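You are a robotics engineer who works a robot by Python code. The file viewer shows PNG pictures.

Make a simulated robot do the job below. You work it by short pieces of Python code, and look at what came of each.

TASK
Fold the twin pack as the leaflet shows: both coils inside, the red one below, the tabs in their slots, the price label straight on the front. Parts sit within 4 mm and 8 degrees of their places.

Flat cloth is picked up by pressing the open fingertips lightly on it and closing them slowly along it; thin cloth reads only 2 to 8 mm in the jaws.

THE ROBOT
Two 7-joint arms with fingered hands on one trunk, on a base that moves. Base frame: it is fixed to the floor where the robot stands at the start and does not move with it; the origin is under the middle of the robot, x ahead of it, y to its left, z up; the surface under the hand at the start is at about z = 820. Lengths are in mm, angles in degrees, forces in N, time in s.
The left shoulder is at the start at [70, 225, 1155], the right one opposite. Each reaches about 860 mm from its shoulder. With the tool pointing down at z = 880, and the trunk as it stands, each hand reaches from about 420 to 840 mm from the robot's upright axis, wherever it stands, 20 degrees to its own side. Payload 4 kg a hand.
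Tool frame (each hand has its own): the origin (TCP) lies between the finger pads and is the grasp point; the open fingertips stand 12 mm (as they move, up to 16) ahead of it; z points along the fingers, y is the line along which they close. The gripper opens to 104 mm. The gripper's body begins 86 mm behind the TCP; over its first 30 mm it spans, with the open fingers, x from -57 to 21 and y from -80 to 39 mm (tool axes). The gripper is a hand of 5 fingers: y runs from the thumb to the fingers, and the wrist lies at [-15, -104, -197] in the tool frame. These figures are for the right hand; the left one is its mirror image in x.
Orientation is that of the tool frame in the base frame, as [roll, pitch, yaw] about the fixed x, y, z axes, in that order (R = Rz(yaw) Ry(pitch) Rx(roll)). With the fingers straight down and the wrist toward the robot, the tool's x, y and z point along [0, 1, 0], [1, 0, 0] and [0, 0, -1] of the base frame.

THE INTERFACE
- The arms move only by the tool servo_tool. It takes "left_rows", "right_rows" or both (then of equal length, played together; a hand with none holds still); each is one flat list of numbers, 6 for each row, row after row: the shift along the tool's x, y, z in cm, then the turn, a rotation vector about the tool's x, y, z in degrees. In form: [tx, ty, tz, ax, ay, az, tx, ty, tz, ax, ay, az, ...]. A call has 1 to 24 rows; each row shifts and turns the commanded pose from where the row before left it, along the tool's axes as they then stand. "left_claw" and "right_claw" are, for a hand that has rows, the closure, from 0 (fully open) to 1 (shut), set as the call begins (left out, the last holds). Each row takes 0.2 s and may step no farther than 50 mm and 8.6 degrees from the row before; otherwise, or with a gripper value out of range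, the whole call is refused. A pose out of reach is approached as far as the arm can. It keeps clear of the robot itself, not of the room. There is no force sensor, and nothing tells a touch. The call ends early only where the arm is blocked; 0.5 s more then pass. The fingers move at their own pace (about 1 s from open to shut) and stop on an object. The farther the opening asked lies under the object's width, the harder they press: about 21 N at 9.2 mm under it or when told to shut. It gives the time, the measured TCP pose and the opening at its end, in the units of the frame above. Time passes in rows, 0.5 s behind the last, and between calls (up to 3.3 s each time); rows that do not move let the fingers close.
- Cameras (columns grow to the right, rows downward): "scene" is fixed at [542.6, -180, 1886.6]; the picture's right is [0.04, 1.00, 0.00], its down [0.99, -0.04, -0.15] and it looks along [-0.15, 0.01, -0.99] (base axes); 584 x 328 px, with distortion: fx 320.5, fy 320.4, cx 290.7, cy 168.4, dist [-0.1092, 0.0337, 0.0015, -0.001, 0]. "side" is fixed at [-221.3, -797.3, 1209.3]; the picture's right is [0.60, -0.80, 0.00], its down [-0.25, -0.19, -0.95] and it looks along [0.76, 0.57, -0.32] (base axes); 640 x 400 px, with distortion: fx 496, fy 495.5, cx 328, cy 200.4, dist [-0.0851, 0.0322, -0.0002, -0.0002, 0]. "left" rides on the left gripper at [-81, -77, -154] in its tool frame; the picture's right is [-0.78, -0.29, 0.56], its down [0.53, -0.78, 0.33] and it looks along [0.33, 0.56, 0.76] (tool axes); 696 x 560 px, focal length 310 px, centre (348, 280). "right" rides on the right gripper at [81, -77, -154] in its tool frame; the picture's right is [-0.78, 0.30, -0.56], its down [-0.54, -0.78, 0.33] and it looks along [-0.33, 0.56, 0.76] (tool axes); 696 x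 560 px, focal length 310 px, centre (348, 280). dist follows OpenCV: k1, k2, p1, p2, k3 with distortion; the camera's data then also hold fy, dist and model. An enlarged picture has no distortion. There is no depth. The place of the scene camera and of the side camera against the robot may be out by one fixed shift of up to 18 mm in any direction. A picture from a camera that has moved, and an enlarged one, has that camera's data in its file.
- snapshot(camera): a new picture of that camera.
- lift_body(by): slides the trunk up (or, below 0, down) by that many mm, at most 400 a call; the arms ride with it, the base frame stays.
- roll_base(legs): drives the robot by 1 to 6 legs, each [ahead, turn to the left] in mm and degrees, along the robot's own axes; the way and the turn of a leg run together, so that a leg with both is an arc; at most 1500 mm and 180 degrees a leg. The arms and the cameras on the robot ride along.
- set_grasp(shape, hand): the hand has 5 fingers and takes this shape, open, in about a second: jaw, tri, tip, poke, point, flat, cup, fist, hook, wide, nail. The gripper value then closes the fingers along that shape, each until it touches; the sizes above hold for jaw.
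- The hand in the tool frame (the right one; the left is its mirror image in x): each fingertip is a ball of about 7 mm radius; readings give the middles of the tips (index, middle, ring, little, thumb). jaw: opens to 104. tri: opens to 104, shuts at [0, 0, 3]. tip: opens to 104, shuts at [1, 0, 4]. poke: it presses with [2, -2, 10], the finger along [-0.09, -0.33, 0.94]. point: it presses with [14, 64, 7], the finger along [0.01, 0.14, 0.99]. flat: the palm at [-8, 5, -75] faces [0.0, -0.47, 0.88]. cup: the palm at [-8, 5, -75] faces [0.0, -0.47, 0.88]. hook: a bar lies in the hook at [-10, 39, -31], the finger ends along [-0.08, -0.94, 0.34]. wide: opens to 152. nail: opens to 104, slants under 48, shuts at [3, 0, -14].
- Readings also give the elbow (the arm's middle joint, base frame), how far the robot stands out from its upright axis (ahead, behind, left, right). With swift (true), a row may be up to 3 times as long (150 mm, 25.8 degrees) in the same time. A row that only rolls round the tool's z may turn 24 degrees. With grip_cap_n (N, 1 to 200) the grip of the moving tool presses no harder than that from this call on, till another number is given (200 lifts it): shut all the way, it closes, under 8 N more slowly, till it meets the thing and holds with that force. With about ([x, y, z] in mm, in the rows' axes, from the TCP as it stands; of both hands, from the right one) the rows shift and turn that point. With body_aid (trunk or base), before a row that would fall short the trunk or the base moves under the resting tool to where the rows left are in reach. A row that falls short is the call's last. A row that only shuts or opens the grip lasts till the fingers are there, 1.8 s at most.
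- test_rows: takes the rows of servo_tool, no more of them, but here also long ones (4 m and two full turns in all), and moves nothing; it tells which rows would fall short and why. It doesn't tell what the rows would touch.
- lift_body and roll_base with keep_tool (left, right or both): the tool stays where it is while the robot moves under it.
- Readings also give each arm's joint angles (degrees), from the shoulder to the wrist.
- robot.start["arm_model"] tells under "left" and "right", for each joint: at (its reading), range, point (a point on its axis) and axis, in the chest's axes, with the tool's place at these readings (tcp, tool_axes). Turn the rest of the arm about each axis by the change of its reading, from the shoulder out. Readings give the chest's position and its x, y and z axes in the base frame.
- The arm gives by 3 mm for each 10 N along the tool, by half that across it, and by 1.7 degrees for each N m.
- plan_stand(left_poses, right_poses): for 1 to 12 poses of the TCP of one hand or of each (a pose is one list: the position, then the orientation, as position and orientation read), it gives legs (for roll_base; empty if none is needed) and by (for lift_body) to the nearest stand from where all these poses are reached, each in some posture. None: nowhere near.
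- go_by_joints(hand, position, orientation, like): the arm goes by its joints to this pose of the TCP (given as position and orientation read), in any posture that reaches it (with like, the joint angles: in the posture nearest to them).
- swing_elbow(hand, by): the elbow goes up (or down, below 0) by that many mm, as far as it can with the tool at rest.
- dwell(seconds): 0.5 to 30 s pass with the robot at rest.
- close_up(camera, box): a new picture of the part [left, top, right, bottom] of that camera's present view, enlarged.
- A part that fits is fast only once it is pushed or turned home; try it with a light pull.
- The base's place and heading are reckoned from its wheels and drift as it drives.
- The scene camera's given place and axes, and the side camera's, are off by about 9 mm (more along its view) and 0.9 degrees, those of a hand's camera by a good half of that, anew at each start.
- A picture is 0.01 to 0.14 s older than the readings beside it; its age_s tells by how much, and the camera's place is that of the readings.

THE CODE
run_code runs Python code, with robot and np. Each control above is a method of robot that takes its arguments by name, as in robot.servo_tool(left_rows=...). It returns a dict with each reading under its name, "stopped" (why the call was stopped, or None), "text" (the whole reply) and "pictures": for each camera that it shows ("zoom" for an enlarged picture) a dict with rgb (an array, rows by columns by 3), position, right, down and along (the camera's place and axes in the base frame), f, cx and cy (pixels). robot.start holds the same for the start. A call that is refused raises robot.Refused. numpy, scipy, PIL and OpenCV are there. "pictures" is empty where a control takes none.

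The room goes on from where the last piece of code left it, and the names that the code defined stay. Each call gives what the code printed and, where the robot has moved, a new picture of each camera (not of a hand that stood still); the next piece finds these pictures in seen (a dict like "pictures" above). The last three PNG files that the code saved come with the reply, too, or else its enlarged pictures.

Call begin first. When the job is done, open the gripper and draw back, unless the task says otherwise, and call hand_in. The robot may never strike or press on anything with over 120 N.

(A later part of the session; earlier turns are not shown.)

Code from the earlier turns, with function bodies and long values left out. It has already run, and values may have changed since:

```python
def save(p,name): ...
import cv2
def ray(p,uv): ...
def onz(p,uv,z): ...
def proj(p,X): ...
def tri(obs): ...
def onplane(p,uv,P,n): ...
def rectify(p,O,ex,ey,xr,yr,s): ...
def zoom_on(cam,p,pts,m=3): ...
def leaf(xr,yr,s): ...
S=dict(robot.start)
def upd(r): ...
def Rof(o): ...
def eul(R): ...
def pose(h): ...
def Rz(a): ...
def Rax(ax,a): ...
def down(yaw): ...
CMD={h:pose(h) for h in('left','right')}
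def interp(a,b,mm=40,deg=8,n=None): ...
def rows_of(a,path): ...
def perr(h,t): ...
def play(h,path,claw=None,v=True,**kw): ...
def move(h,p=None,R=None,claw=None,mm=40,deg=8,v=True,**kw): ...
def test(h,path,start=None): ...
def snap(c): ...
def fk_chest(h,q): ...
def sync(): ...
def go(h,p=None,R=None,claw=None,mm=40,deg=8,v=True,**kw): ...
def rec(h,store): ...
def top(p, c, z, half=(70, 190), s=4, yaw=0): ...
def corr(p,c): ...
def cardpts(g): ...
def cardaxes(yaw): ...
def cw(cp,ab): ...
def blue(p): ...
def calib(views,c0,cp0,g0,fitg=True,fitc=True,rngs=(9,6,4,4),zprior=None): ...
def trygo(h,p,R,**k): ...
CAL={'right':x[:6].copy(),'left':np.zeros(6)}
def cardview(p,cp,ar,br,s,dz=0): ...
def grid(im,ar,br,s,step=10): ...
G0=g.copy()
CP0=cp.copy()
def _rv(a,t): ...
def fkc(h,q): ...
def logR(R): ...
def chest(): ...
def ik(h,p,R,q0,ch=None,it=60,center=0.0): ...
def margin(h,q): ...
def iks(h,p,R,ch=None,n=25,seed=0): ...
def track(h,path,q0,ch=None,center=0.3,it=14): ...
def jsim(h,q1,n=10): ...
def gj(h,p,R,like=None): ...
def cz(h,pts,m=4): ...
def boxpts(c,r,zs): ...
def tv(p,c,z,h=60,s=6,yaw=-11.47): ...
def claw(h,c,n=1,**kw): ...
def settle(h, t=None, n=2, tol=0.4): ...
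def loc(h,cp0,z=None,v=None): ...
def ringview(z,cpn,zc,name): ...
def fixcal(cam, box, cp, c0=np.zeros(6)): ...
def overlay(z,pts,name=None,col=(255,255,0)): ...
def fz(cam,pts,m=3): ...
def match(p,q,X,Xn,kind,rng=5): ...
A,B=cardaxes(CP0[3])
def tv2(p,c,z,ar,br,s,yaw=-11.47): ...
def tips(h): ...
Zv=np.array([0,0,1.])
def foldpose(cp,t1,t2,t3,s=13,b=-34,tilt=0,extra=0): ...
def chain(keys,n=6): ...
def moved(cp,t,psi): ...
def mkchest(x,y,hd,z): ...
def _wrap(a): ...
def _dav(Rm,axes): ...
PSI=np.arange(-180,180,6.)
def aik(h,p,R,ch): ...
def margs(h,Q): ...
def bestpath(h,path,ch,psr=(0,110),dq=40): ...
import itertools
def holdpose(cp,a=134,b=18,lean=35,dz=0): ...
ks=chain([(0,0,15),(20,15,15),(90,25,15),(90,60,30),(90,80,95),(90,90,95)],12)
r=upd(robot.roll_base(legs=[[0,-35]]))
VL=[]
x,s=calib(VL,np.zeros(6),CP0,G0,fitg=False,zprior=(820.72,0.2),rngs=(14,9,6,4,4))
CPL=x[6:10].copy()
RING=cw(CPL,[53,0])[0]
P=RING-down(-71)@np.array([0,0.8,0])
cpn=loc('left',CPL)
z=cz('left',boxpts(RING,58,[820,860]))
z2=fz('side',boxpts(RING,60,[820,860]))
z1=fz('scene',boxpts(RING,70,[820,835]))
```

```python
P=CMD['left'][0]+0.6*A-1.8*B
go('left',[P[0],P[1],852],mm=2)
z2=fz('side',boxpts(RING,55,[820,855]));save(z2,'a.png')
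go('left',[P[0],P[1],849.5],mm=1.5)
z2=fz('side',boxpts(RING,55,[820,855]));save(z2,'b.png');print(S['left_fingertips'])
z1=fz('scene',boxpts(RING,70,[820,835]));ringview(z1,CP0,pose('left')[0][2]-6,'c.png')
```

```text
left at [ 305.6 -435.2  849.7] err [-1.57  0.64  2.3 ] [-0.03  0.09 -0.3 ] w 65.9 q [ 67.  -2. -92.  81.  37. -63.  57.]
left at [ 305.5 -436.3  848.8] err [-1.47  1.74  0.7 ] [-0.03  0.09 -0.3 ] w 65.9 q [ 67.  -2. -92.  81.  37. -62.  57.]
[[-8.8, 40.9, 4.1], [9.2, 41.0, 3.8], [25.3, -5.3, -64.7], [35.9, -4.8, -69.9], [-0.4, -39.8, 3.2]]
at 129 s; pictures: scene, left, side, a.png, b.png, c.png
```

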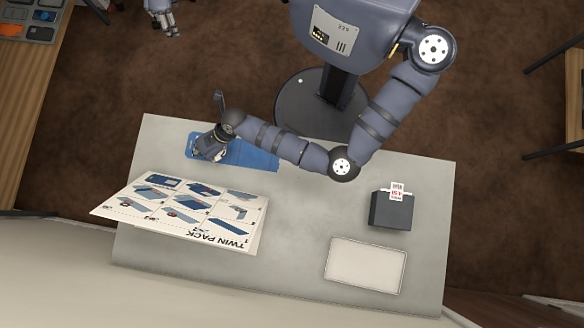

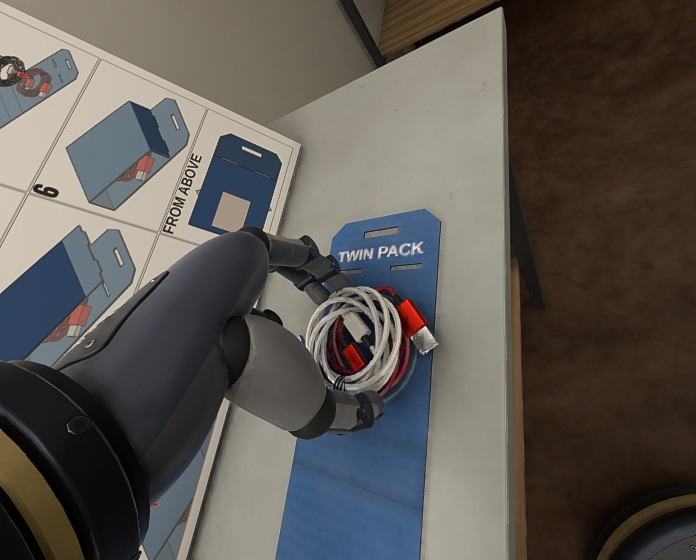

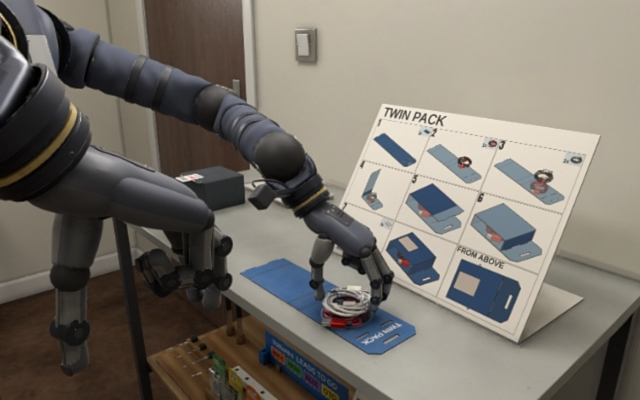

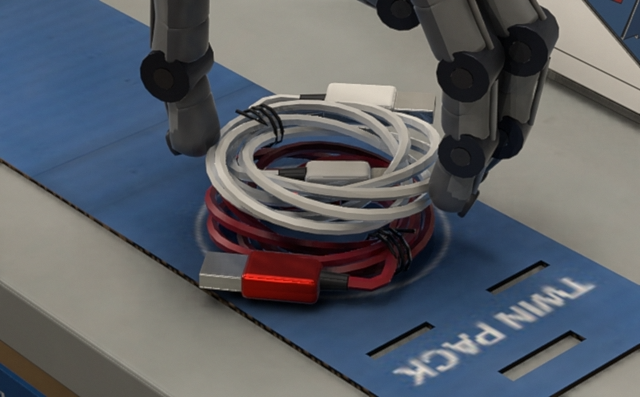

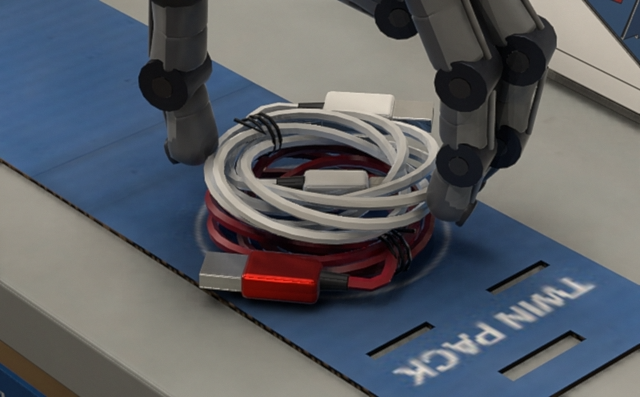

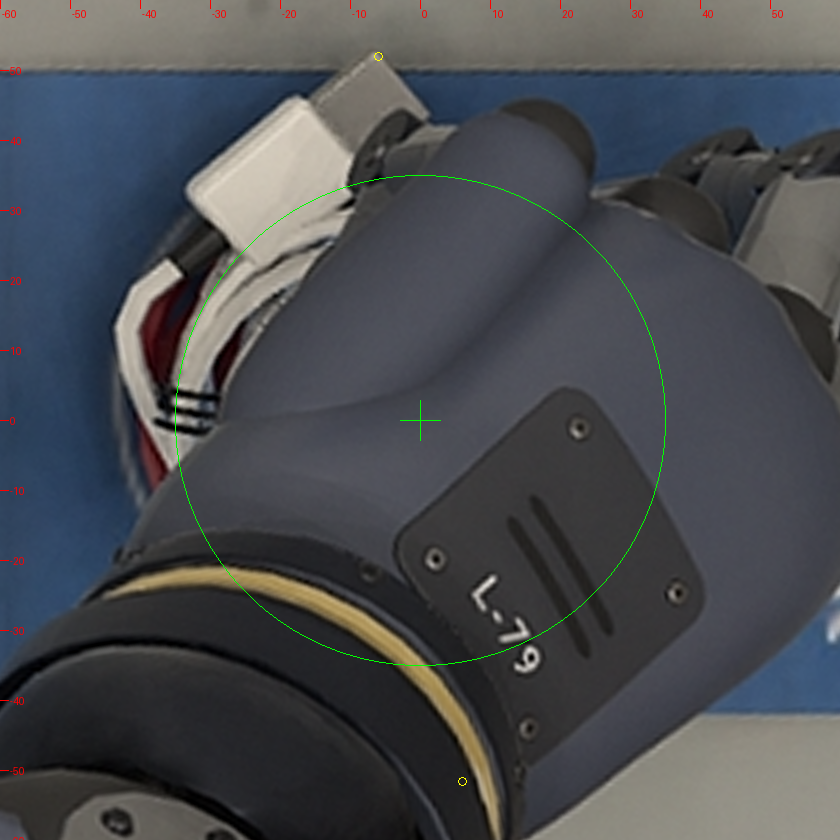

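```python
za=z2
go('left',[P[0],P[1],848],mm=1)
z2=fz('side',boxpts(RING,55,[820,855]))
def flow(a,b,pts,w=14):
    a=cv2.cvtColor(np.asarray(a['rgb']),cv2.COLOR_RGB2GRAY);b=cv2.cvtColor(np.asarray(b['rgb']),cv2.COLOR_RGB2GRAY)
    p0=np.array(pts,np.float32).reshape(-1,1,2);p1,st,_=cv2.calcOpticalFlowPyrLK(a,b,p0,None,winSize=(2*w+1,2*w+1),maxLevel=2)
    return (p1-p0).reshape(-1,2)
print(flow(za,z2,[(165,85),(460,165),(360,102),(262,128),(330,180),(300,218),(280,278)]))
save(z2,'a.png')
```

```text
left at [ 305.6 -436.6  848.6] err [-1.57  2.04 -0.6 ] [-0.03  0.09 -0.3 ] w 65.9 q [ 67.  -2. -92.  81.  37. -62.  57.]
[[ 0.21  0.92]
 [ 0.24  0.69]
 [-0.77 -0.2 ]
 [ 0.28  0.42]
 [-1.54  0.86]
 [-0.22  1.19]
 [-0.37 -0.01]]
at 130 s; pictures: scene, side, a.png
```

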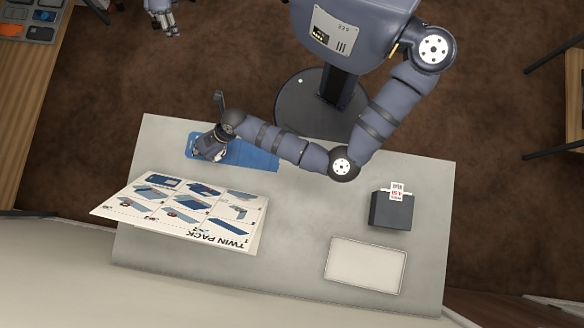

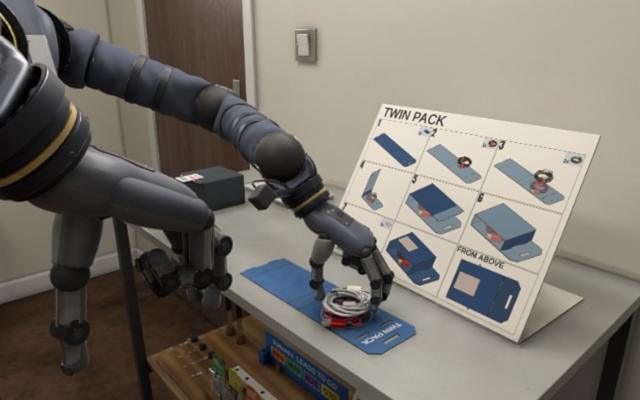

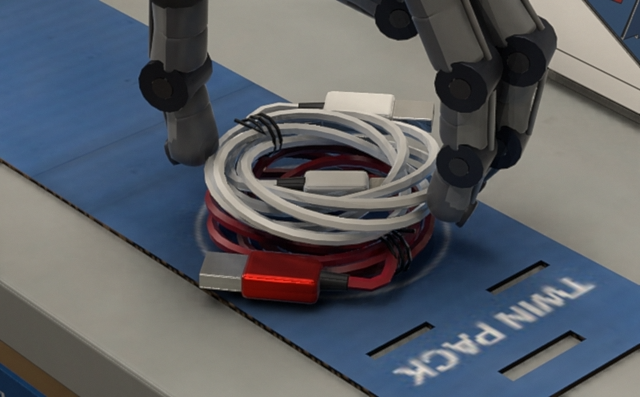

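```python
go('left',[P[0],P[1],849],mm=1)
claw('left',0.29,n=3);claw('left',0.16,n=3);print(S['left_gripper_width'])
go('left',[P[0],P[1],895],mm=10)
z=cz('left',boxpts(RING,58,[820,850]));cpn=loc('left',CPL);ringview(z,cpn,841,'a.png')
go('left',[420,-250,960],down(-65),mm=25)
go('left',[500,-120,1000],down(-60),mm=25)
z1=fz('scene',boxpts(RING,70,[820,835]));ringview(z1,CP0,841,'c.png')
z2=fz('side',boxpts(RING,55,[820,855]));save(z2,'b.png')
```

```text
left at [ 305.6 -436.7  848.5] err [-1.57  2.14  0.5 ] [-0.03  0.09 -0.3 ] w 65.9 q [ 67.  -2. -92.  81.  37. -62.  57.]
87.3
left at [ 304.6 -435.8  895.5] err [-0.57  1.24 -0.5 ] [ 0.06  0.13 -0.3 ] w 87.3 q [ 71.  -1. -88.  85.  41. -67.  56.]
n [42] rms px 0.10896739391962465
left at [ 420.8 -251.5  959.1] err [-0.8  1.5  0.9] [-0.05 -0.13  0.  ] w 87.3 q [ 75.  36. -82. 119.  50. -72.  55.]
left at [ 499.8 -121.9 1000.7] err [ 0.2  1.9 -0.7] [0.21 0.24 0.1 ] w 87.3 q [ 76.  63. -76. 127.  62. -66.  42.]
at 138 s; pictures: scene, left, side, a.png, c.png, b.png
```

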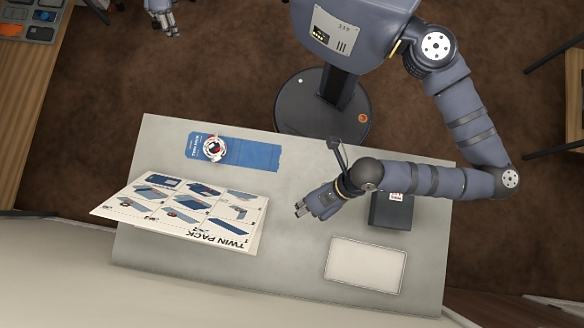

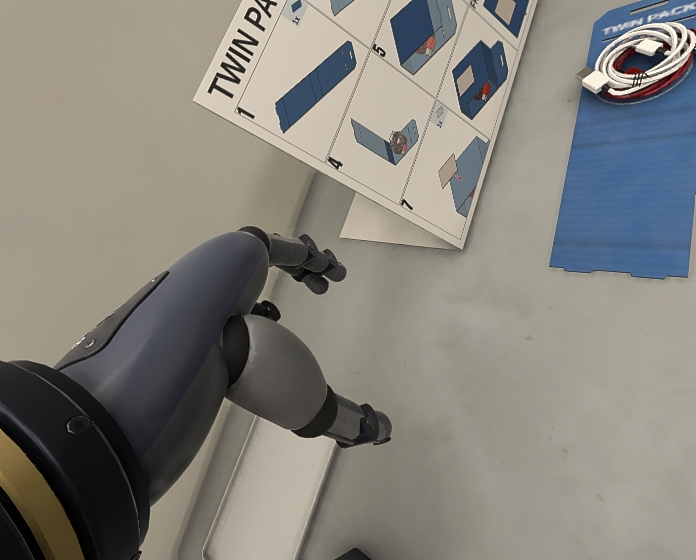

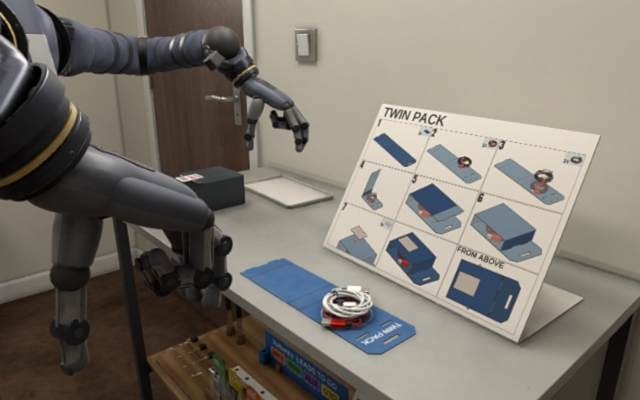

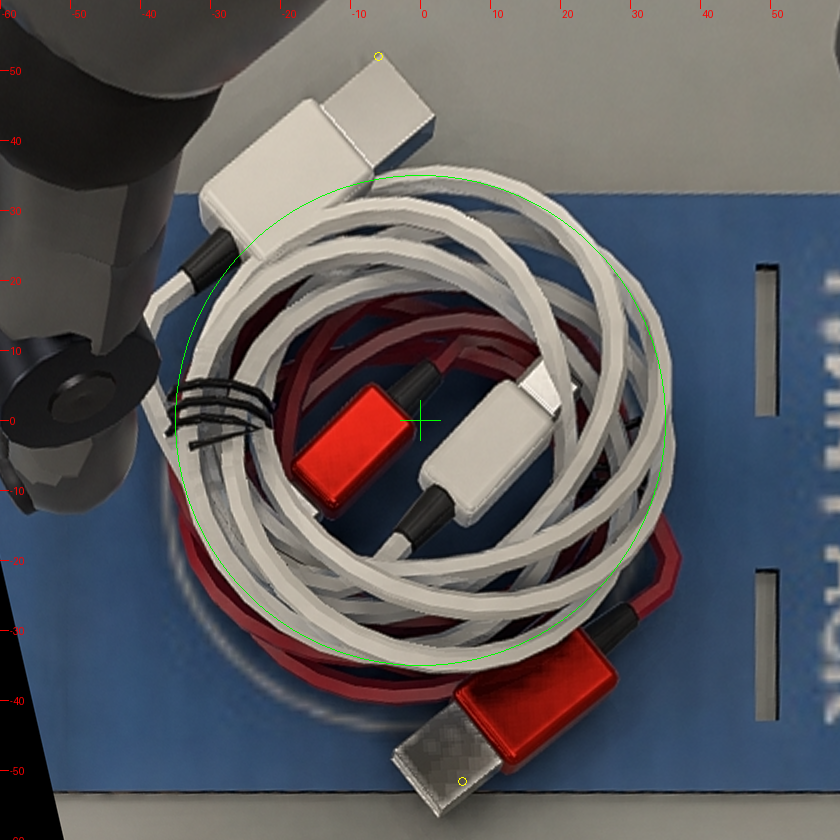

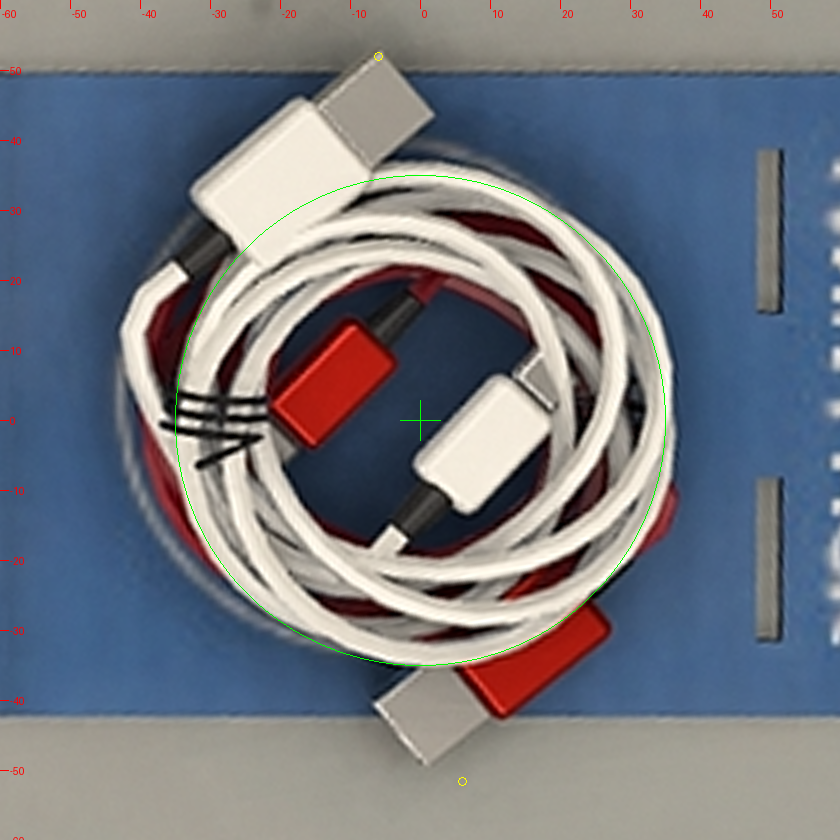

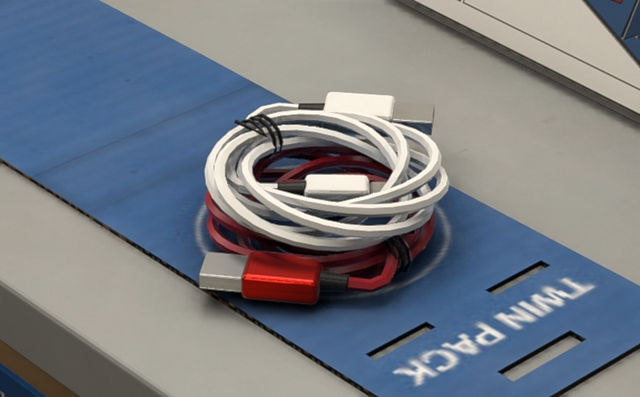

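```python
upd(robot.lift_body(by=100));sync()
go('right',[130,-490,1120],down(0),mm=30)
print(S['stands out'],S['right_elbow'],S['left_elbow'],S['robot x, y, heading'])
r=upd(robot.roll_base(legs=[[0,89.4],[-638,0],[0,-59.5]]));sync();print(r['text'])
```

```text
right at [ 129.8 -489.7 1119.7] err [ 0.2 -0.3  0.3] [-0.1 -0.2  0.4] w 87.2 q [ 64. 100. -64. 132.  95. -51.  -2.]
[553.0, 270.0, 579.0, 623.0] [-283.3, -477.2, 1328.1] [480.6, 284.5, 1274.5] [-2.9, -1.2, -34.9]
t: 152.7
left_position: [128.7, -378.1, 1100.0]
left_orientation: [179.9, -0.1, 61.0]
left_gripper_width: 87.3
left_shape: tri
left_fingertips: [[-9.2, 50.5, 4.2], [8.0, 50.6, 4.2], [25.3, -7.3, -54.4], [35.6, -7.7, -61.9], [0.2, -51.9, 2.7]]
left_joint angles: [79.1, 63.4, -78.6, 127.1, 63.0, -65.5, 42.4]
left_elbow: [-95.0, -38.0, 1276.5]
right_position: [2.2, -884.4, 1119.6]
right_orientation: [-179.9, -0.2, 120.6]
right_gripper_width: 87.2
right_shape: tri
right_fingertips: [[9.3, 50.6, 3.8], [-9.7, 51.3, 3.9], [-25.1, -6.4, -55.4], [-36.0, -8.0, -61.0], [-0.1, -52.2, 3.0]]
right_joint angles: [64.3, 99.6, -63.7, 132.0, 94.8, -51.0, -1.6]
right_elbow: [-359.2, -1083.1, 1328.5]
trunk travel left (down, up): [-798.0, 142.0]
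robot x, y, heading: [-362.9, -532.1, -4.1]
stands out: [554.0, 270.0, 579.0, 623.0]
chest position: [-361.7, -531.7, 1302.4]
chest axes: [[0.9976, -0.0688, -0.0001], [0.0688, 0.9976, 0.0003], [0.0, -0.0003, 1.0]]
at 153 s; pictures: scene, right, left, side
```

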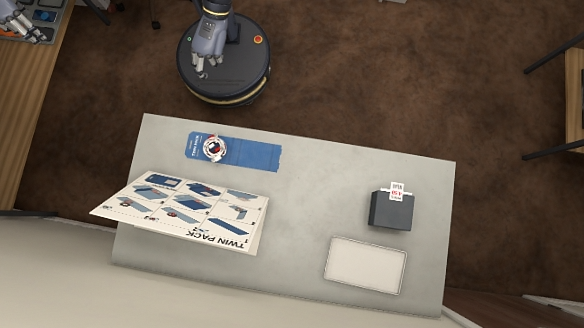

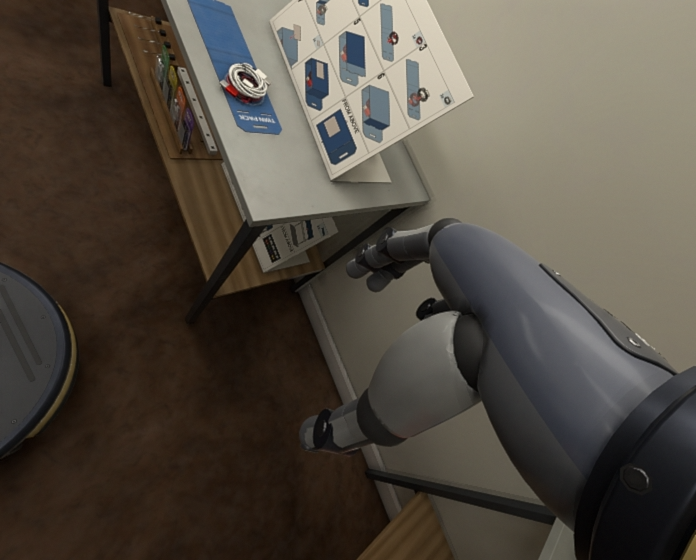

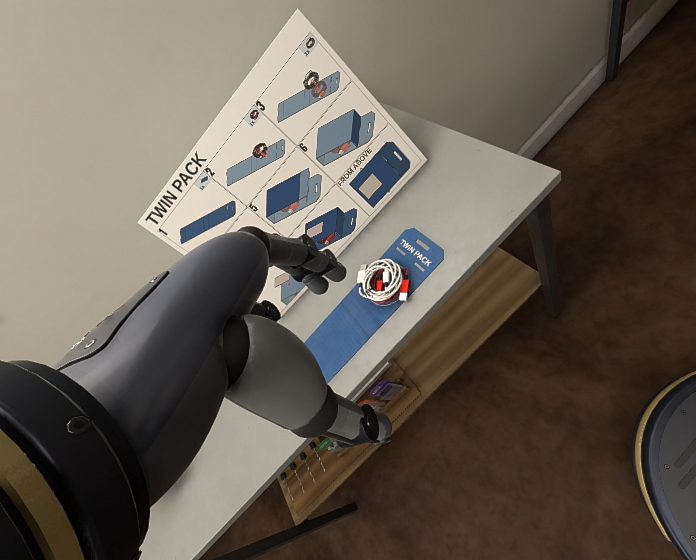

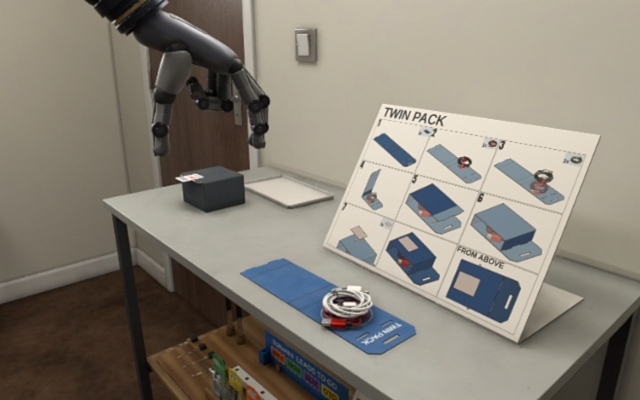

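```python
go('right',[170,-680,1100],down(15),mm=35,deg=6)
upd(robot.lift_body(by=-100));sync()
go('left',[280,-260,930],down(-25),mm=30,deg=6)
vl=rec('left',[])
go('right',[270,-560,920],down(20),mm=30,deg=6)
vr=rec('right',[])
def loc(h,cp0,z=None,v=None,rngs=(9,6,4,4)):
    v=v or snap(h)
    x,s=calib([v],CAL[h],np.array(cp0,float),G0,fitg=False,fitc=False,zprior=(cp0[2] if z is None else z,0.1),rngs=rngs);return x[6:10]
X=cw(CP0,cardpts(G0)[:,:2])
overlay(corr(vl,CAL['left']),X,'a.png');overlay(corr(vr,CAL['right']),X,'b.png')
```

```text
right at [ 167.7 -679.1 1102. ] err [ 2.3 -0.9 -2. ] [ 0.12 -0.07 -0.2 ] w 87.2 q [ 72.  42. -68. 114.  54. -79.  48.]
left at [ 282.1 -259.5  929.1] err [-2.1 -0.5  0.9] [ 0.28 -0.35  0.3 ] w 87.3 q [ 72.  58. -78.  87.  76. -50.   9.]
right at [ 271.6 -559.4  919.6] err [-1.6 -0.6  0.4] [ 0.  -0.   0.3] w 87.2 q [ 70.  17. -75.  80.  46. -66.  41.]
at 160 s; pictures: scene, right, left, side, a.png, b.png
```

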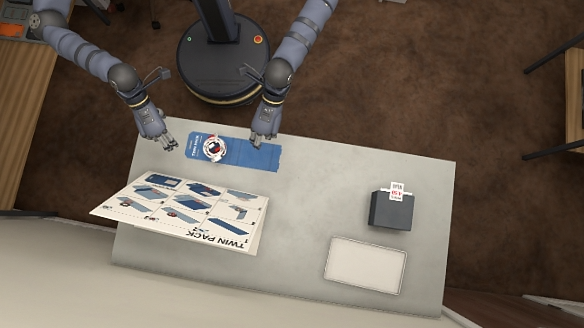

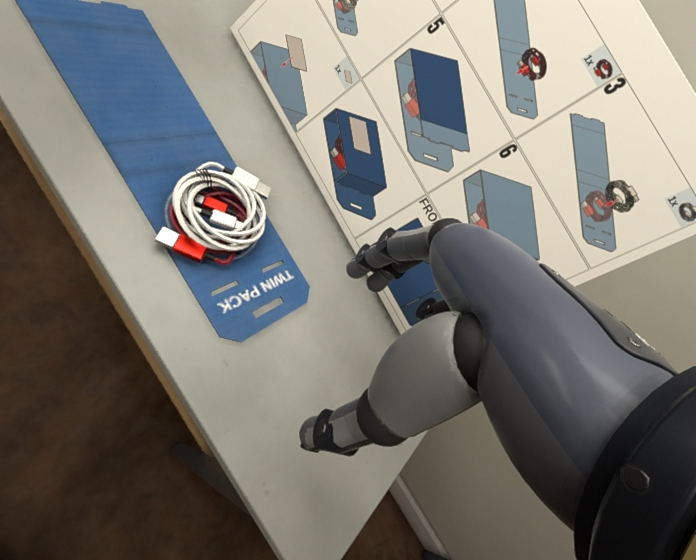

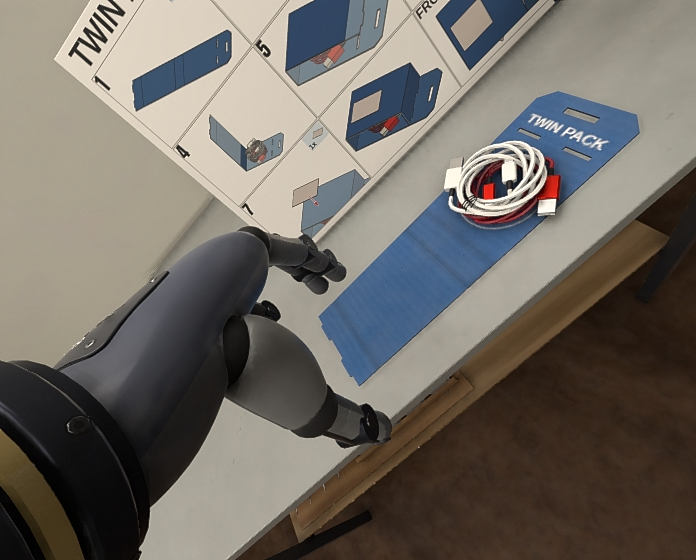

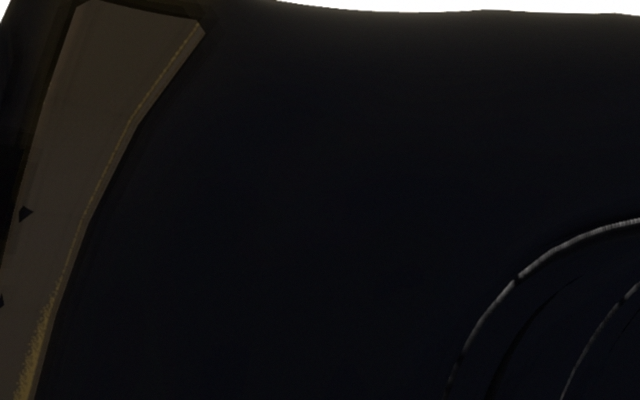

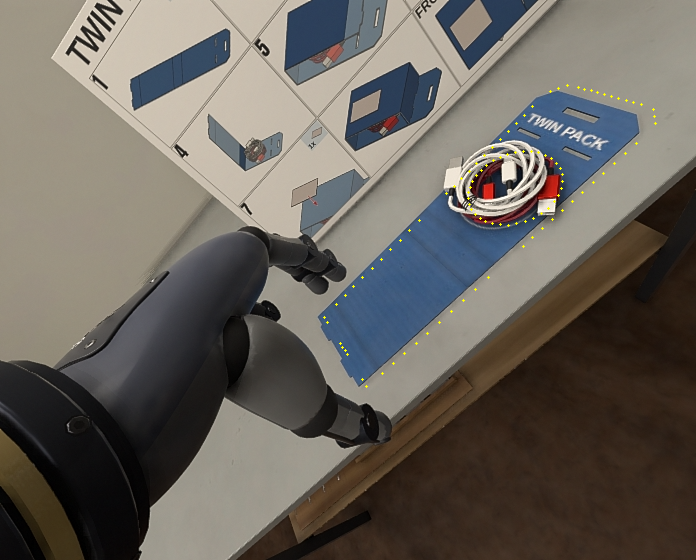

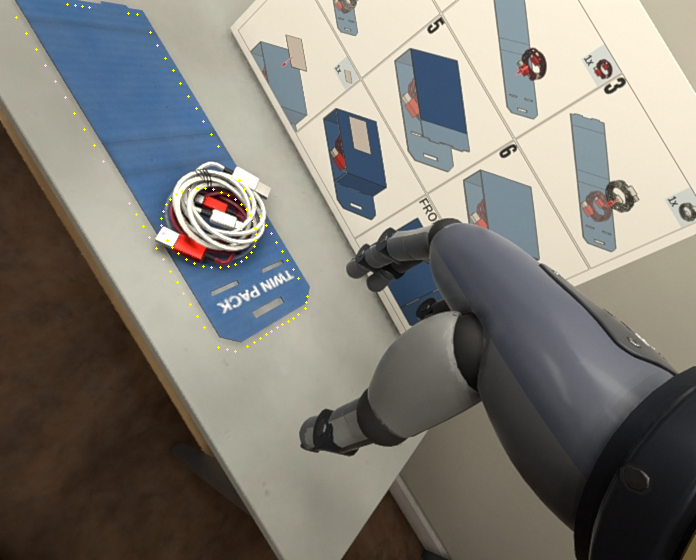

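```python
c1=loc('left',CP0+[7,8,0,0],v=vl,rngs=(14,9,6,4));c2=loc('right',CP0+[7,8,0,0],v=vr,rngs=(14,9,6,4));print(c1,c2)
CPA=(c1+c2)/2
print(S['right_elbow'],S['chest position'])
def segd(p0,p1,q0,q1):
    t=np.linspace(0,1,25)[:,None];P=p0+(p1-p0)*t;Q=q0+(q1-q0)*t;return np.linalg.norm(P[:,None]-Q[None],axis=2).min()
CAMS=np.array([-221.3+7,-797.3+8,1209.3])
CP1=moved(CPA,38,9);print(CP1)
res=[]
hp=holdpose(CP1);tg=cw(CP1,[110,0])[0]+[0,0,10]
for sx,sy,hd,z in itertools.product((-200,-270),(-400,-320,-240,-160),(-15,0,15),(1000,1080,1160,1240)):
    c=np.array([sx,sy,0])-Rz(hd)@np.array([70,225,0]);ch=mkchest(c[0],c[1],hd,z)
    rr=aik('right',*hp,ch)
    if rr is None:continue
    sh=ch[0]+Rz(hd)@np.array([70,-225,0]);m=margs('right',rr[0]).max(0)
    cl=np.array([min(segd(CAMS,tg,sh,e)-65,segd(CAMS,tg,e,rr[2])-45) for e in rr[1]]);ok=(m>15)&(PSI>=-6)&(PSI<110)
    if not ok.any():continue
    k=np.where(ok,cl,-999).argmax()
    if cl[k]<15:continue
    for tilt in(-15,10):
        b=bestpath('left',[foldpose(CP1,*k_,tilt=tilt) for k_ in ks],ch,psr=(0,110),dq=45)
        if b is not None and b[0]>8:res.append((round(b[0]),tilt,sx,sy,hd,z,np.round(c[:2]).tolist(),'clear',round(cl[k]),PSI[k],round(cl[PSI==54][0]),round(np.abs(b[1][:,5]).min())))
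res.sort(key=lambda r:-r[0])
for r_ in res[:30]:print(r_)
```

```text
n [59] rms px 0.13723405723957102
n [54] rms px 0.11579260309790239
[ 323.21 -379.37  820.7   -11.74] [ 322.08 -380.45  820.73  -11.33]
[-9.1, -849.8, 1095.7] [-362.1, -530.9, 1202.5]
[ 277.16 -371.29  820.71   -2.53]
(26, -15, -200, -240, 15, 1240, [-209.0, -475.0], 'clear', 42, np.float64(96.0), -4, 1)
(25, -15, -200, -160, -15, 1160, [-326.0, -359.0], 'clear', 24, np.float64(66.0), 18, 2)
(24, 10, -270, -400, 0, 1160, [-340.0, -625.0], 'clear', 31, np.float64(18.0), 30, 23)
(24, 10, -270, -400, 15, 1240, [-279.0, -635.0], 'clear', 17, np.float64(24.0), 17, 36)
(24, 10, -270, -320, -15, 1160, [-396.0, -519.0], 'clear', 27, np.float64(66.0), 23, 12)
(24, -15, -270, -160, 0, 1160, [-340.0, -385.0], 'clear', 29, np.float64(54.0), 29, 5)
(23, -15, -200, -160, 0, 1160, [-270.0, -385.0], 'clear', 25, np.float64(42.0), 8, 2)
(23, -15, -270, -240, 15, 1240, [-279.0, -475.0], 'clear', 22, np.float64(108.0), -43, 4)
(22, 10, -200, -400, 15, 1240, [-209.0, -635.0], 'clear', 42, np.float64(24.0), 42, 34)
(22, 10, -200, -320, 15, 1240, [-209.0, -555.0], 'clear', 40, np.float64(72.0), 34, 28)
(21, -15, -200, -160, -15, 1080, [-326.0, -359.0], 'clear', 34, np.float64(84.0), 25, 4)
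(21, -15, -200, -160, 0, 1080, [-270.0, -385.0], 'clear', 38, np.float64(60.0), 36, 4)
(20, -15, -270, -160, 0, 1080, [-340.0, -385.0], 'clear', 39, np.float64(78.0), 32, 3)
(19, -15, -200, -240, -15, 1160, [-326.0, -439.0], 'clear', 32, np.float64(60.0), 32, 4)
(18, 10, -270, -400, 0, 1080, [-340.0, -625.0], 'clear', 42, np.float64(54.0), 42, 6)
(18, 10, -270, -400, 15, 1080, [-279.0, -635.0], 'clear', 42, np.float64(36.0), 42, 6)
(18, 10, -270, -320, -15, 1080, [-396.0, -519.0], 'clear', 37, np.float64(102.0), 30, 5)
(18, 10, -270, -320, 0, 1080, [-340.0, -545.0], 'clear', 42, np.float64(66.0), 40, 5)
(17, -15, -200, -160, 15, 1240, [-209.0, -395.0], 'clear', 42, np.float64(102.0), -51, 3)
(17, -15, -270, -240, -15, 1160, [-396.0, -439.0], 'clear', 18, np.float64(72.0), 13, 3)
(17, -15, -270, -240, 0, 1160, [-340.0, -465.0], 'clear', 31, np.float64(42.0), 20, 3)
(17, -15, -270, -160, 15, 1080, [-279.0, -395.0], 'clear', 35, np.float64(48.0), 30, 3)
(16, 10, -270, -320, -15, 1000, [-396.0, -519.0], 'clear', 37, np.float64(102.0), 32, 4)
(16, 10, -270, -320, 0, 1000, [-340.0, -545.0], 'clear', 42, np.float64(66.0), 41, 4)
(16, 10, -270, -320, 15, 1000, [-279.0, -555.0], 'clear', 42, np.float64(42.0), 42, 4)
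(16, 10, -270, -240, -15, 1160, [-396.0, -439.0], 'clear', 18, np.float64(72.0), 13, 7)
(16, 10, -270, -240, 0, 1160, [-340.0, -465.0], 'clear', 31, np.float64(42.0), 20, 7)
(15, -15, -200, -240, -15, 1080, [-326.0, -439.0], 'clear', 40, np.float64(84.0), 34, 4)
(15, -15, -200, -240, 0, 1080, [-270.0, -465.0], 'clear', 38, np.float64(42.0), 33, 4)
(15, 10, -270, -400, 0, 1000, [-340.0, -625.0], 'clear', 42, np.float64(54.0), 42, 2)
at 160 s; pictures: none, as the robot has not moved
```

```python
go('right',[240,-590,990],down(20),mm=30,deg=6)
go('left',[150,-230,1020],down(-15),mm=30,deg=6)
upd(robot.lift_body(by=-60));sync()
for z in(1100,1140,1180):
  for tilt in(-20,-10,0,10,15):
    ch=(np.r_[chest()[0][:2],z],chest()[1])
    b=bestpath('left',[foldpose(CP1,*k_,tilt=tilt) for k_ in ks],ch,psr=(0,110),dq=45)
    print(z,tilt,round(b[0]),np.round(b[1][[0,11,-1]]).astype(int).tolist(),b[3][[0,11,-1]],round(np.abs(b[1][:,5]).min()))
```

```text
right at [ 239.3 -588.3  990.6] err [ 0.7 -1.7 -0.6] [-0.07  0.19  0.5 ] w 87.2 q [ 74.  24. -70.  93.  51. -75.  42.]
left at [ 150.5 -229.5 1020.6] err [-0.5 -0.5 -0.6] [-0.07  0.12 -0.2 ] w 87.3 q [ 78.  82. -75. 121.  72. -62.  32.]
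1100 -20 10 [[6, 0, 3, 112, 154, 65, 11], [5, -1, -16, 97, 39, 39, -2], [9, -1, -7, 114, -147, 59, 69]] [0. 0. 0.] 28
1100 -10 -3 [[5, 1, 8, 114, -12, -64, 175], [5, -2, -21, 101, -123, -42, 154], [14, 27, -31, 112, -155, 29, 98]] [ 0.  0. 36.] 4
1100 0 12 [[6, 2, 14, 115, 2, -67, 160], [7, -3, -25, 102, -110, -48, 134], [8, 23, -26, 109, -144, 18, 75]] [ 0.  0. 30.] 5
1100 10 21 [[8, 3, 20, 114, 14, -73, 146], [20, 10, -45, 103, -87, -76, 117], [9, 26, -31, 104, -108, 3, 35]] [ 0. 24. 36.] 3
1100 15 20 [[10, 4, 22, 113, 19, -76, 141], [22, 8, -46, 102, -85, -81, 112], [15, 33, -43, 101, -123, -10, 53]] [ 0. 24. 48.] 10
1140 -20 12 [[4, 0, 3, 107, 152, 58, 15], [4, -1, -16, 90, 34, 45, 5], [6, -1, -7, 109, -144, 53, 64]] [0. 0. 0.] 33
1140 -10 -3 [[3, 0, 8, 110, 167, 57, -3], [4, -2, -21, 94, 51, 46, -18], [2, 0, -7, 107, -135, 41, 49]] [0. 0. 0.] 28
1140 0 12 [[3, 1, 14, 111, 2, -60, 160], [5, -2, -25, 97, -115, -51, 143], [9, 26, -32, 103, -148, 9, 81]] [ 0.  0. 36.] 4
1140 10 24 [[5, 2, 20, 110, 14, -66, 144], [12, 3, -37, 97, -98, -68, 125], [14, 32, -44, 97, -122, -10, 54]] [ 0. 12. 48.] 10
1140 15 23 [[5, 7, 19, 109, 21, -68, 143], [20, 8, -47, 97, -87, -81, 119], [14, 31, -44, 94, -140, -16, 68]] [ 6. 24. 48.] 16
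1180 -20 15 [[2, 0, 3, 101, 149, 52, 19], [5, -1, -16, 82, 31, 51, 10], [4, 0, -7, 104, -140, 47, 58]] [0. 0. 0.] 37
1180 -10 -1 [[0, 14, -3, 104, 165, 54, 17], [9, 9, -35, 87, 64, 61, -19], [4, 13, -19, 101, -132, 26, 58]] [18. 18. 18.] 18
1180 0 13 [[1, 0, 14, 105, 2, -52, 159], [5, -2, -25, 90, -120, -54, 151], [8, 24, -33, 97, -112, 4, 43]] [ 0.  0. 36.] 4
1180 10 24 [[3, 1, 20, 105, 15, -58, 142], [11, 3, -37, 91, -101, -70, 132], [13, 29, -45, 90, -140, -15, 71]] [ 0. 12. 48.] 15
1180 15 27 [[3, 6, 18, 104, 22, -61, 140], [16, 5, -43, 91, -93, -78, 126], [17, 31, -52, 86, -137, -24, 67]] [ 6. 18. 54.] 24
at 164 s; pictures: scene, right, left, side
```

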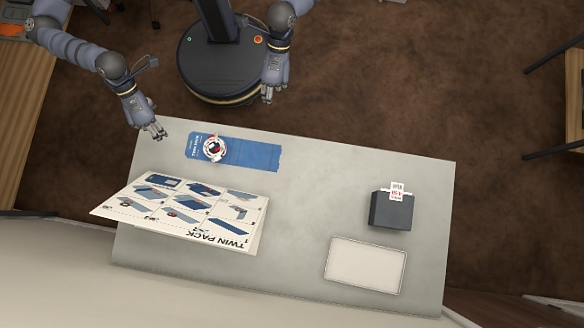

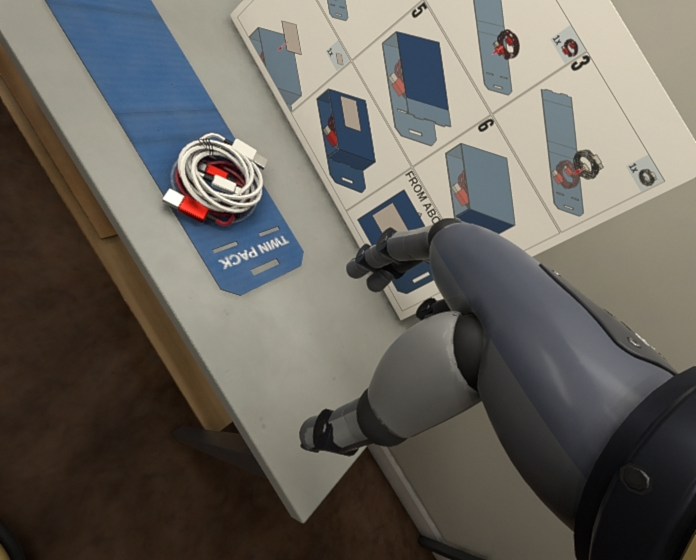

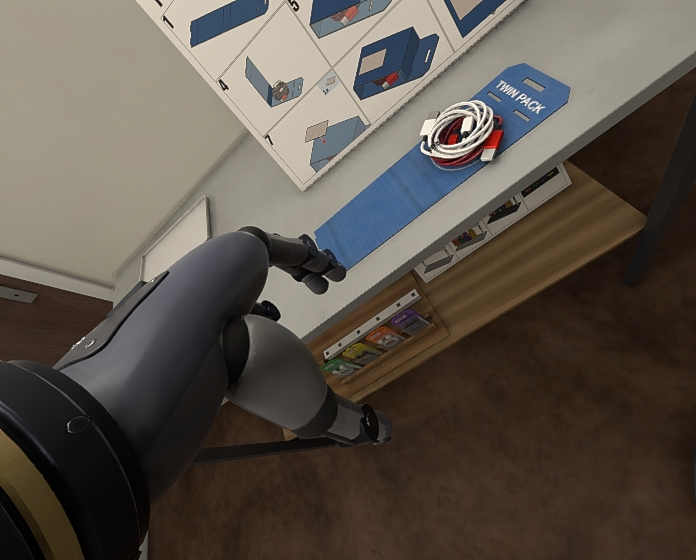

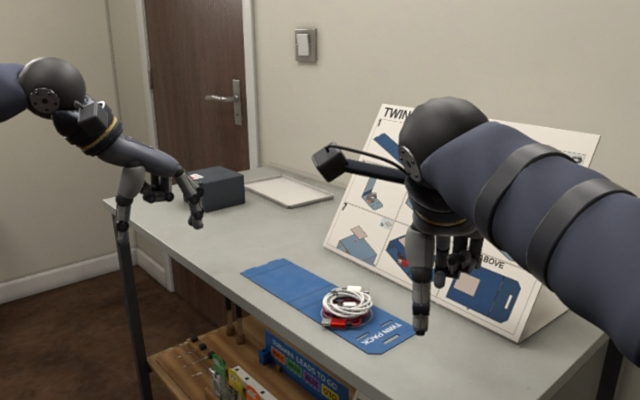

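```python
for h in('left','right'):
    upd(robot.set_grasp(shape='tip',hand=h));claw(h,0.68,n=5,grip_cap_n=200);print(h,S[h+'_gripper_width'],S[h+'_fingertips'])
def presspose(cp,a,b,yaw,lean=0,dz=0):
    A,B=cardaxes(cp[3]);R=Rax(B,lean)@down(cp[3]+yaw)
    return np.array(cp[:3])+a*A+b*B+(7+dz)*Zv-R@np.array([0,0,3.5]),R
go('right',*presspose(CPA,132,15,0,35,60),mm=25,deg=6)
go('right',*presspose(CPA,132,15,0,35,12),mm=12)
go('left',*presspose(CPA,-85,15,0,0,70),mm=25,deg=6)
go('left',*presspose(CPA,-85,15,0,0,12),mm=12)
def incard(cp,X):
    A,B=cardaxes(cp[3]);X=np.array(X)-cp[:3];return np.stack([X@A,X@B,X[...,2]],-1)
for h in('left','right'):print(incard(CPA,tips(h)))
r=robot.close_up(camera='side',box=[230,200,470,365]); save(r['pictures']['zoom'],'a.png')
```

```text
left 30.6 [[0.4, 23.8, 4.3], [9.0, -3.8, -46.8], [25.3, -7.3, -54.4], [35.6, -7.7, -61.9], [0.1, -23.7, 2.6]]
right 33.6 [[-0.3, 24.8, 4.2], [-9.0, -4.3, -47.4], [-25.1, -6.4, -55.4], [-36.4, -8.2, -62.3], [-0.1, -25.4, 3.3]]
right at [ 310.4 -513.5  890.4] err [ 0.14 -0.71  0.18] [ 0.07 -0.18 -0.25] w 33.7 q [ 60.  13. -61.  78.  35. -58.  77.]
right at [ 310.8 -513.9  843.2] err [-0.26 -0.31 -0.62] [ 0.28 -0.14 -0.39] w 33.7 q [ 56.  13. -63.  75.  32. -52.  77.]
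left at [ 354.3 -301.   900.3] err [0.04 1.37 0.91] [0.14 0.18 0.26] w 30.7 q [ 79.  44. -78.  74.  66. -57.  26.]
left at [ 354.2 -301.5  842.5] err [0.14 1.87 0.71] [0.14 0.18 0.26] w 30.7 q [ 72.  42. -79.  71.  62. -50.  26.]
[[ -83.42   39.06   17.57]
 [ -92.24   11.32   68.56]
 [-108.57    7.87   76.12]
 [-118.88    7.49   83.6 ]
 [ -83.34   -8.45   19.1 ]]
[[131.49  41.33  18.17]
 [168.25  12.45  55.57]
 [186.05  10.45  52.95]
 [199.28   8.73  52.17]
 [132.13  -8.87  19.02]]
at 178 s; pictures: scene, right, left, side, a.png
```

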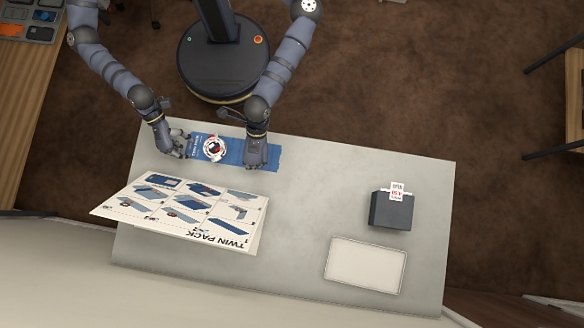

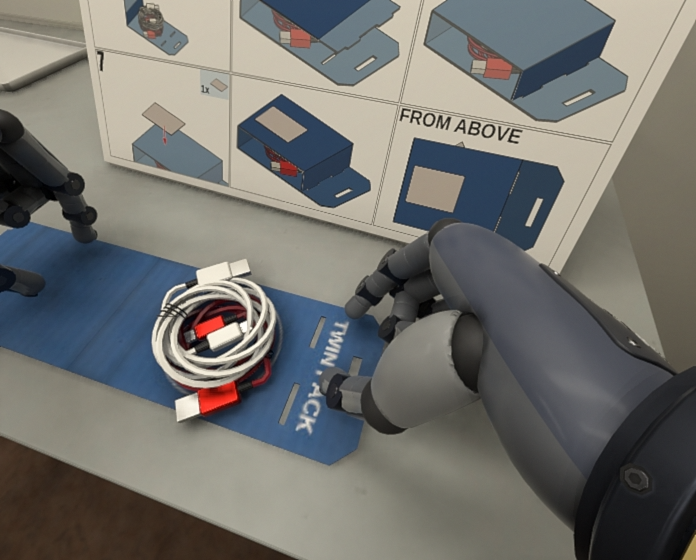

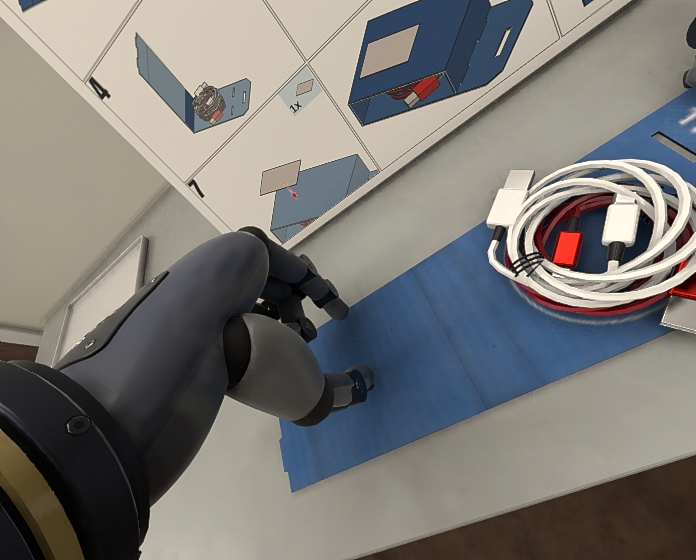

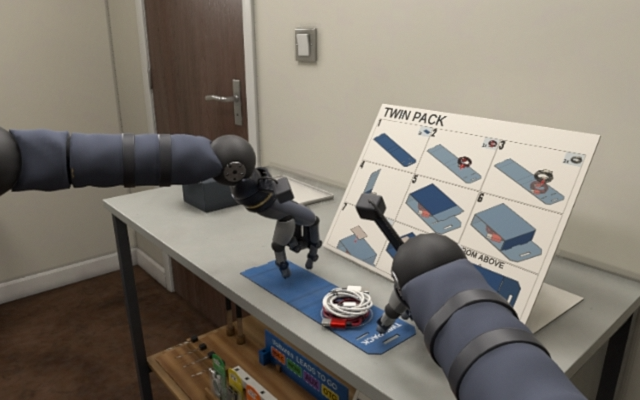

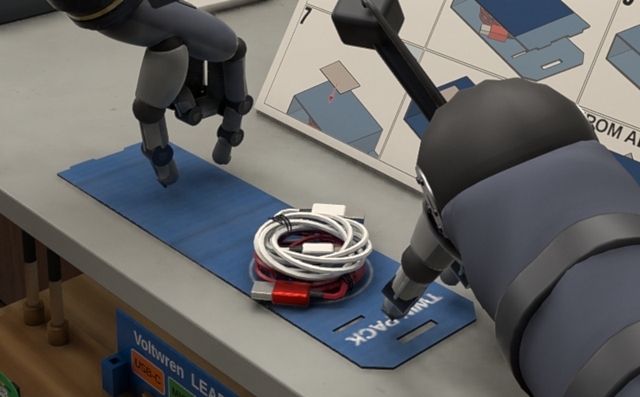

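```python
def gray(p): return cv2.cvtColor(np.asarray(p['rgb']),cv2.COLOR_RGB2GRAY)
def flow(a,b,pts,w=12):
    p0=np.array(pts,np.float32).reshape(-1,1,2);p1,st,_=cv2.calcOpticalFlowPyrLK(gray(a),gray(b),p0,None,winSize=(2*w+1,2*w+1),maxLevel=2)
    return (p1-p0).reshape(-1,2)
def probe(h,steps,X):
    # X: static world points; prints how far the hand really moved for each step
    a=snap(h)
    for d in steps:
        d=np.array(d,float);ca=corr(a,CAL[h]);uv=proj(ca,X);ex_=proj(ca,np.array(X)-d)-uv
        move(h,CMD[h][0]+d,v=False);b=snap(h);f=flow(a,b,uv);a=b
        print(h,'cmd z',round(CMD[h][0][2],1),'read z',pose(h)[0][2],'followed',round(float((f*ex_).sum()/(ex_*ex_).sum()),2),'tips',np.array(S[h+'_fingertips'])[[0,4]].tolist())
XR=cw(CPA,[[110,12],[110,-36],[110,-12],[122,-32],[143,-46.8]])
move('right',CMD['right'][0]-[0,0,7],mm=4)
probe('right',[[0,0,-1.5]]*4,XR)
move('left',CMD['left'][0]-[0,0,6],mm=4)
XL=np.vstack([cw(CPA,[[-165.7,-46.8],[110,12]]),cw(CPA,[[21,40],[24,3]])+[0,0,24]])
probe('left',[[0,0,-1.5]]*4,XL)
```

```text
right at [ 309.9 -514.6  834.6] err [0.64 0.39 0.98] [ 0.18 -0.12 -0.29] w 33.7 q [ 56.  13. -63.  74.  32. -50.  77.]
right cmd z 834.1 read z 834.3 followed 8.17 tips [[-0.3, 24.8, 4.2], [-0.1, -25.4, 3.3]]
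right cmd z 832.6 read z 834.1 followed 0.17 tips [[-0.3, 24.8, 4.2], [-0.1, -25.4, 3.3]]
right cmd z 831.1 read z 833.9 followed 0.8 tips [[-0.3, 24.8, 4.2], [1.4, -25.2, 3.0]]
right cmd z 829.6 read z 834.1 followed 0.37 tips [[-0.3, 24.8, 4.2], [1.4, -24.2, 3.1]]
left at [ 354.5 -302.1  838. ] err [-0.16  2.47 -0.79] [0.06 0.29 0.27] w 30.7 q [ 72.  42. -79.  70.  62. -49.  26.]
left cmd z 835.7 read z 836.2 followed 1.21 tips [[0.4, 23.8, 4.3], [0.1, -23.7, 2.6]]
left cmd z 834.2 read z 834.6 followed 0.43 tips [[0.4, 23.8, 4.3], [0.1, -23.7, 2.6]]
left cmd z 832.7 read z 834.5 followed 0.05 tips [[0.4, 23.8, 4.3], [0.1, -23.7, 2.6]]
left cmd z 831.2 read z 834.2 followed 0.3 tips [[0.2, 24.0, 2.9], [0.1, -23.7, 2.6]]
at 184 s; pictures: scene, right, left, side
```

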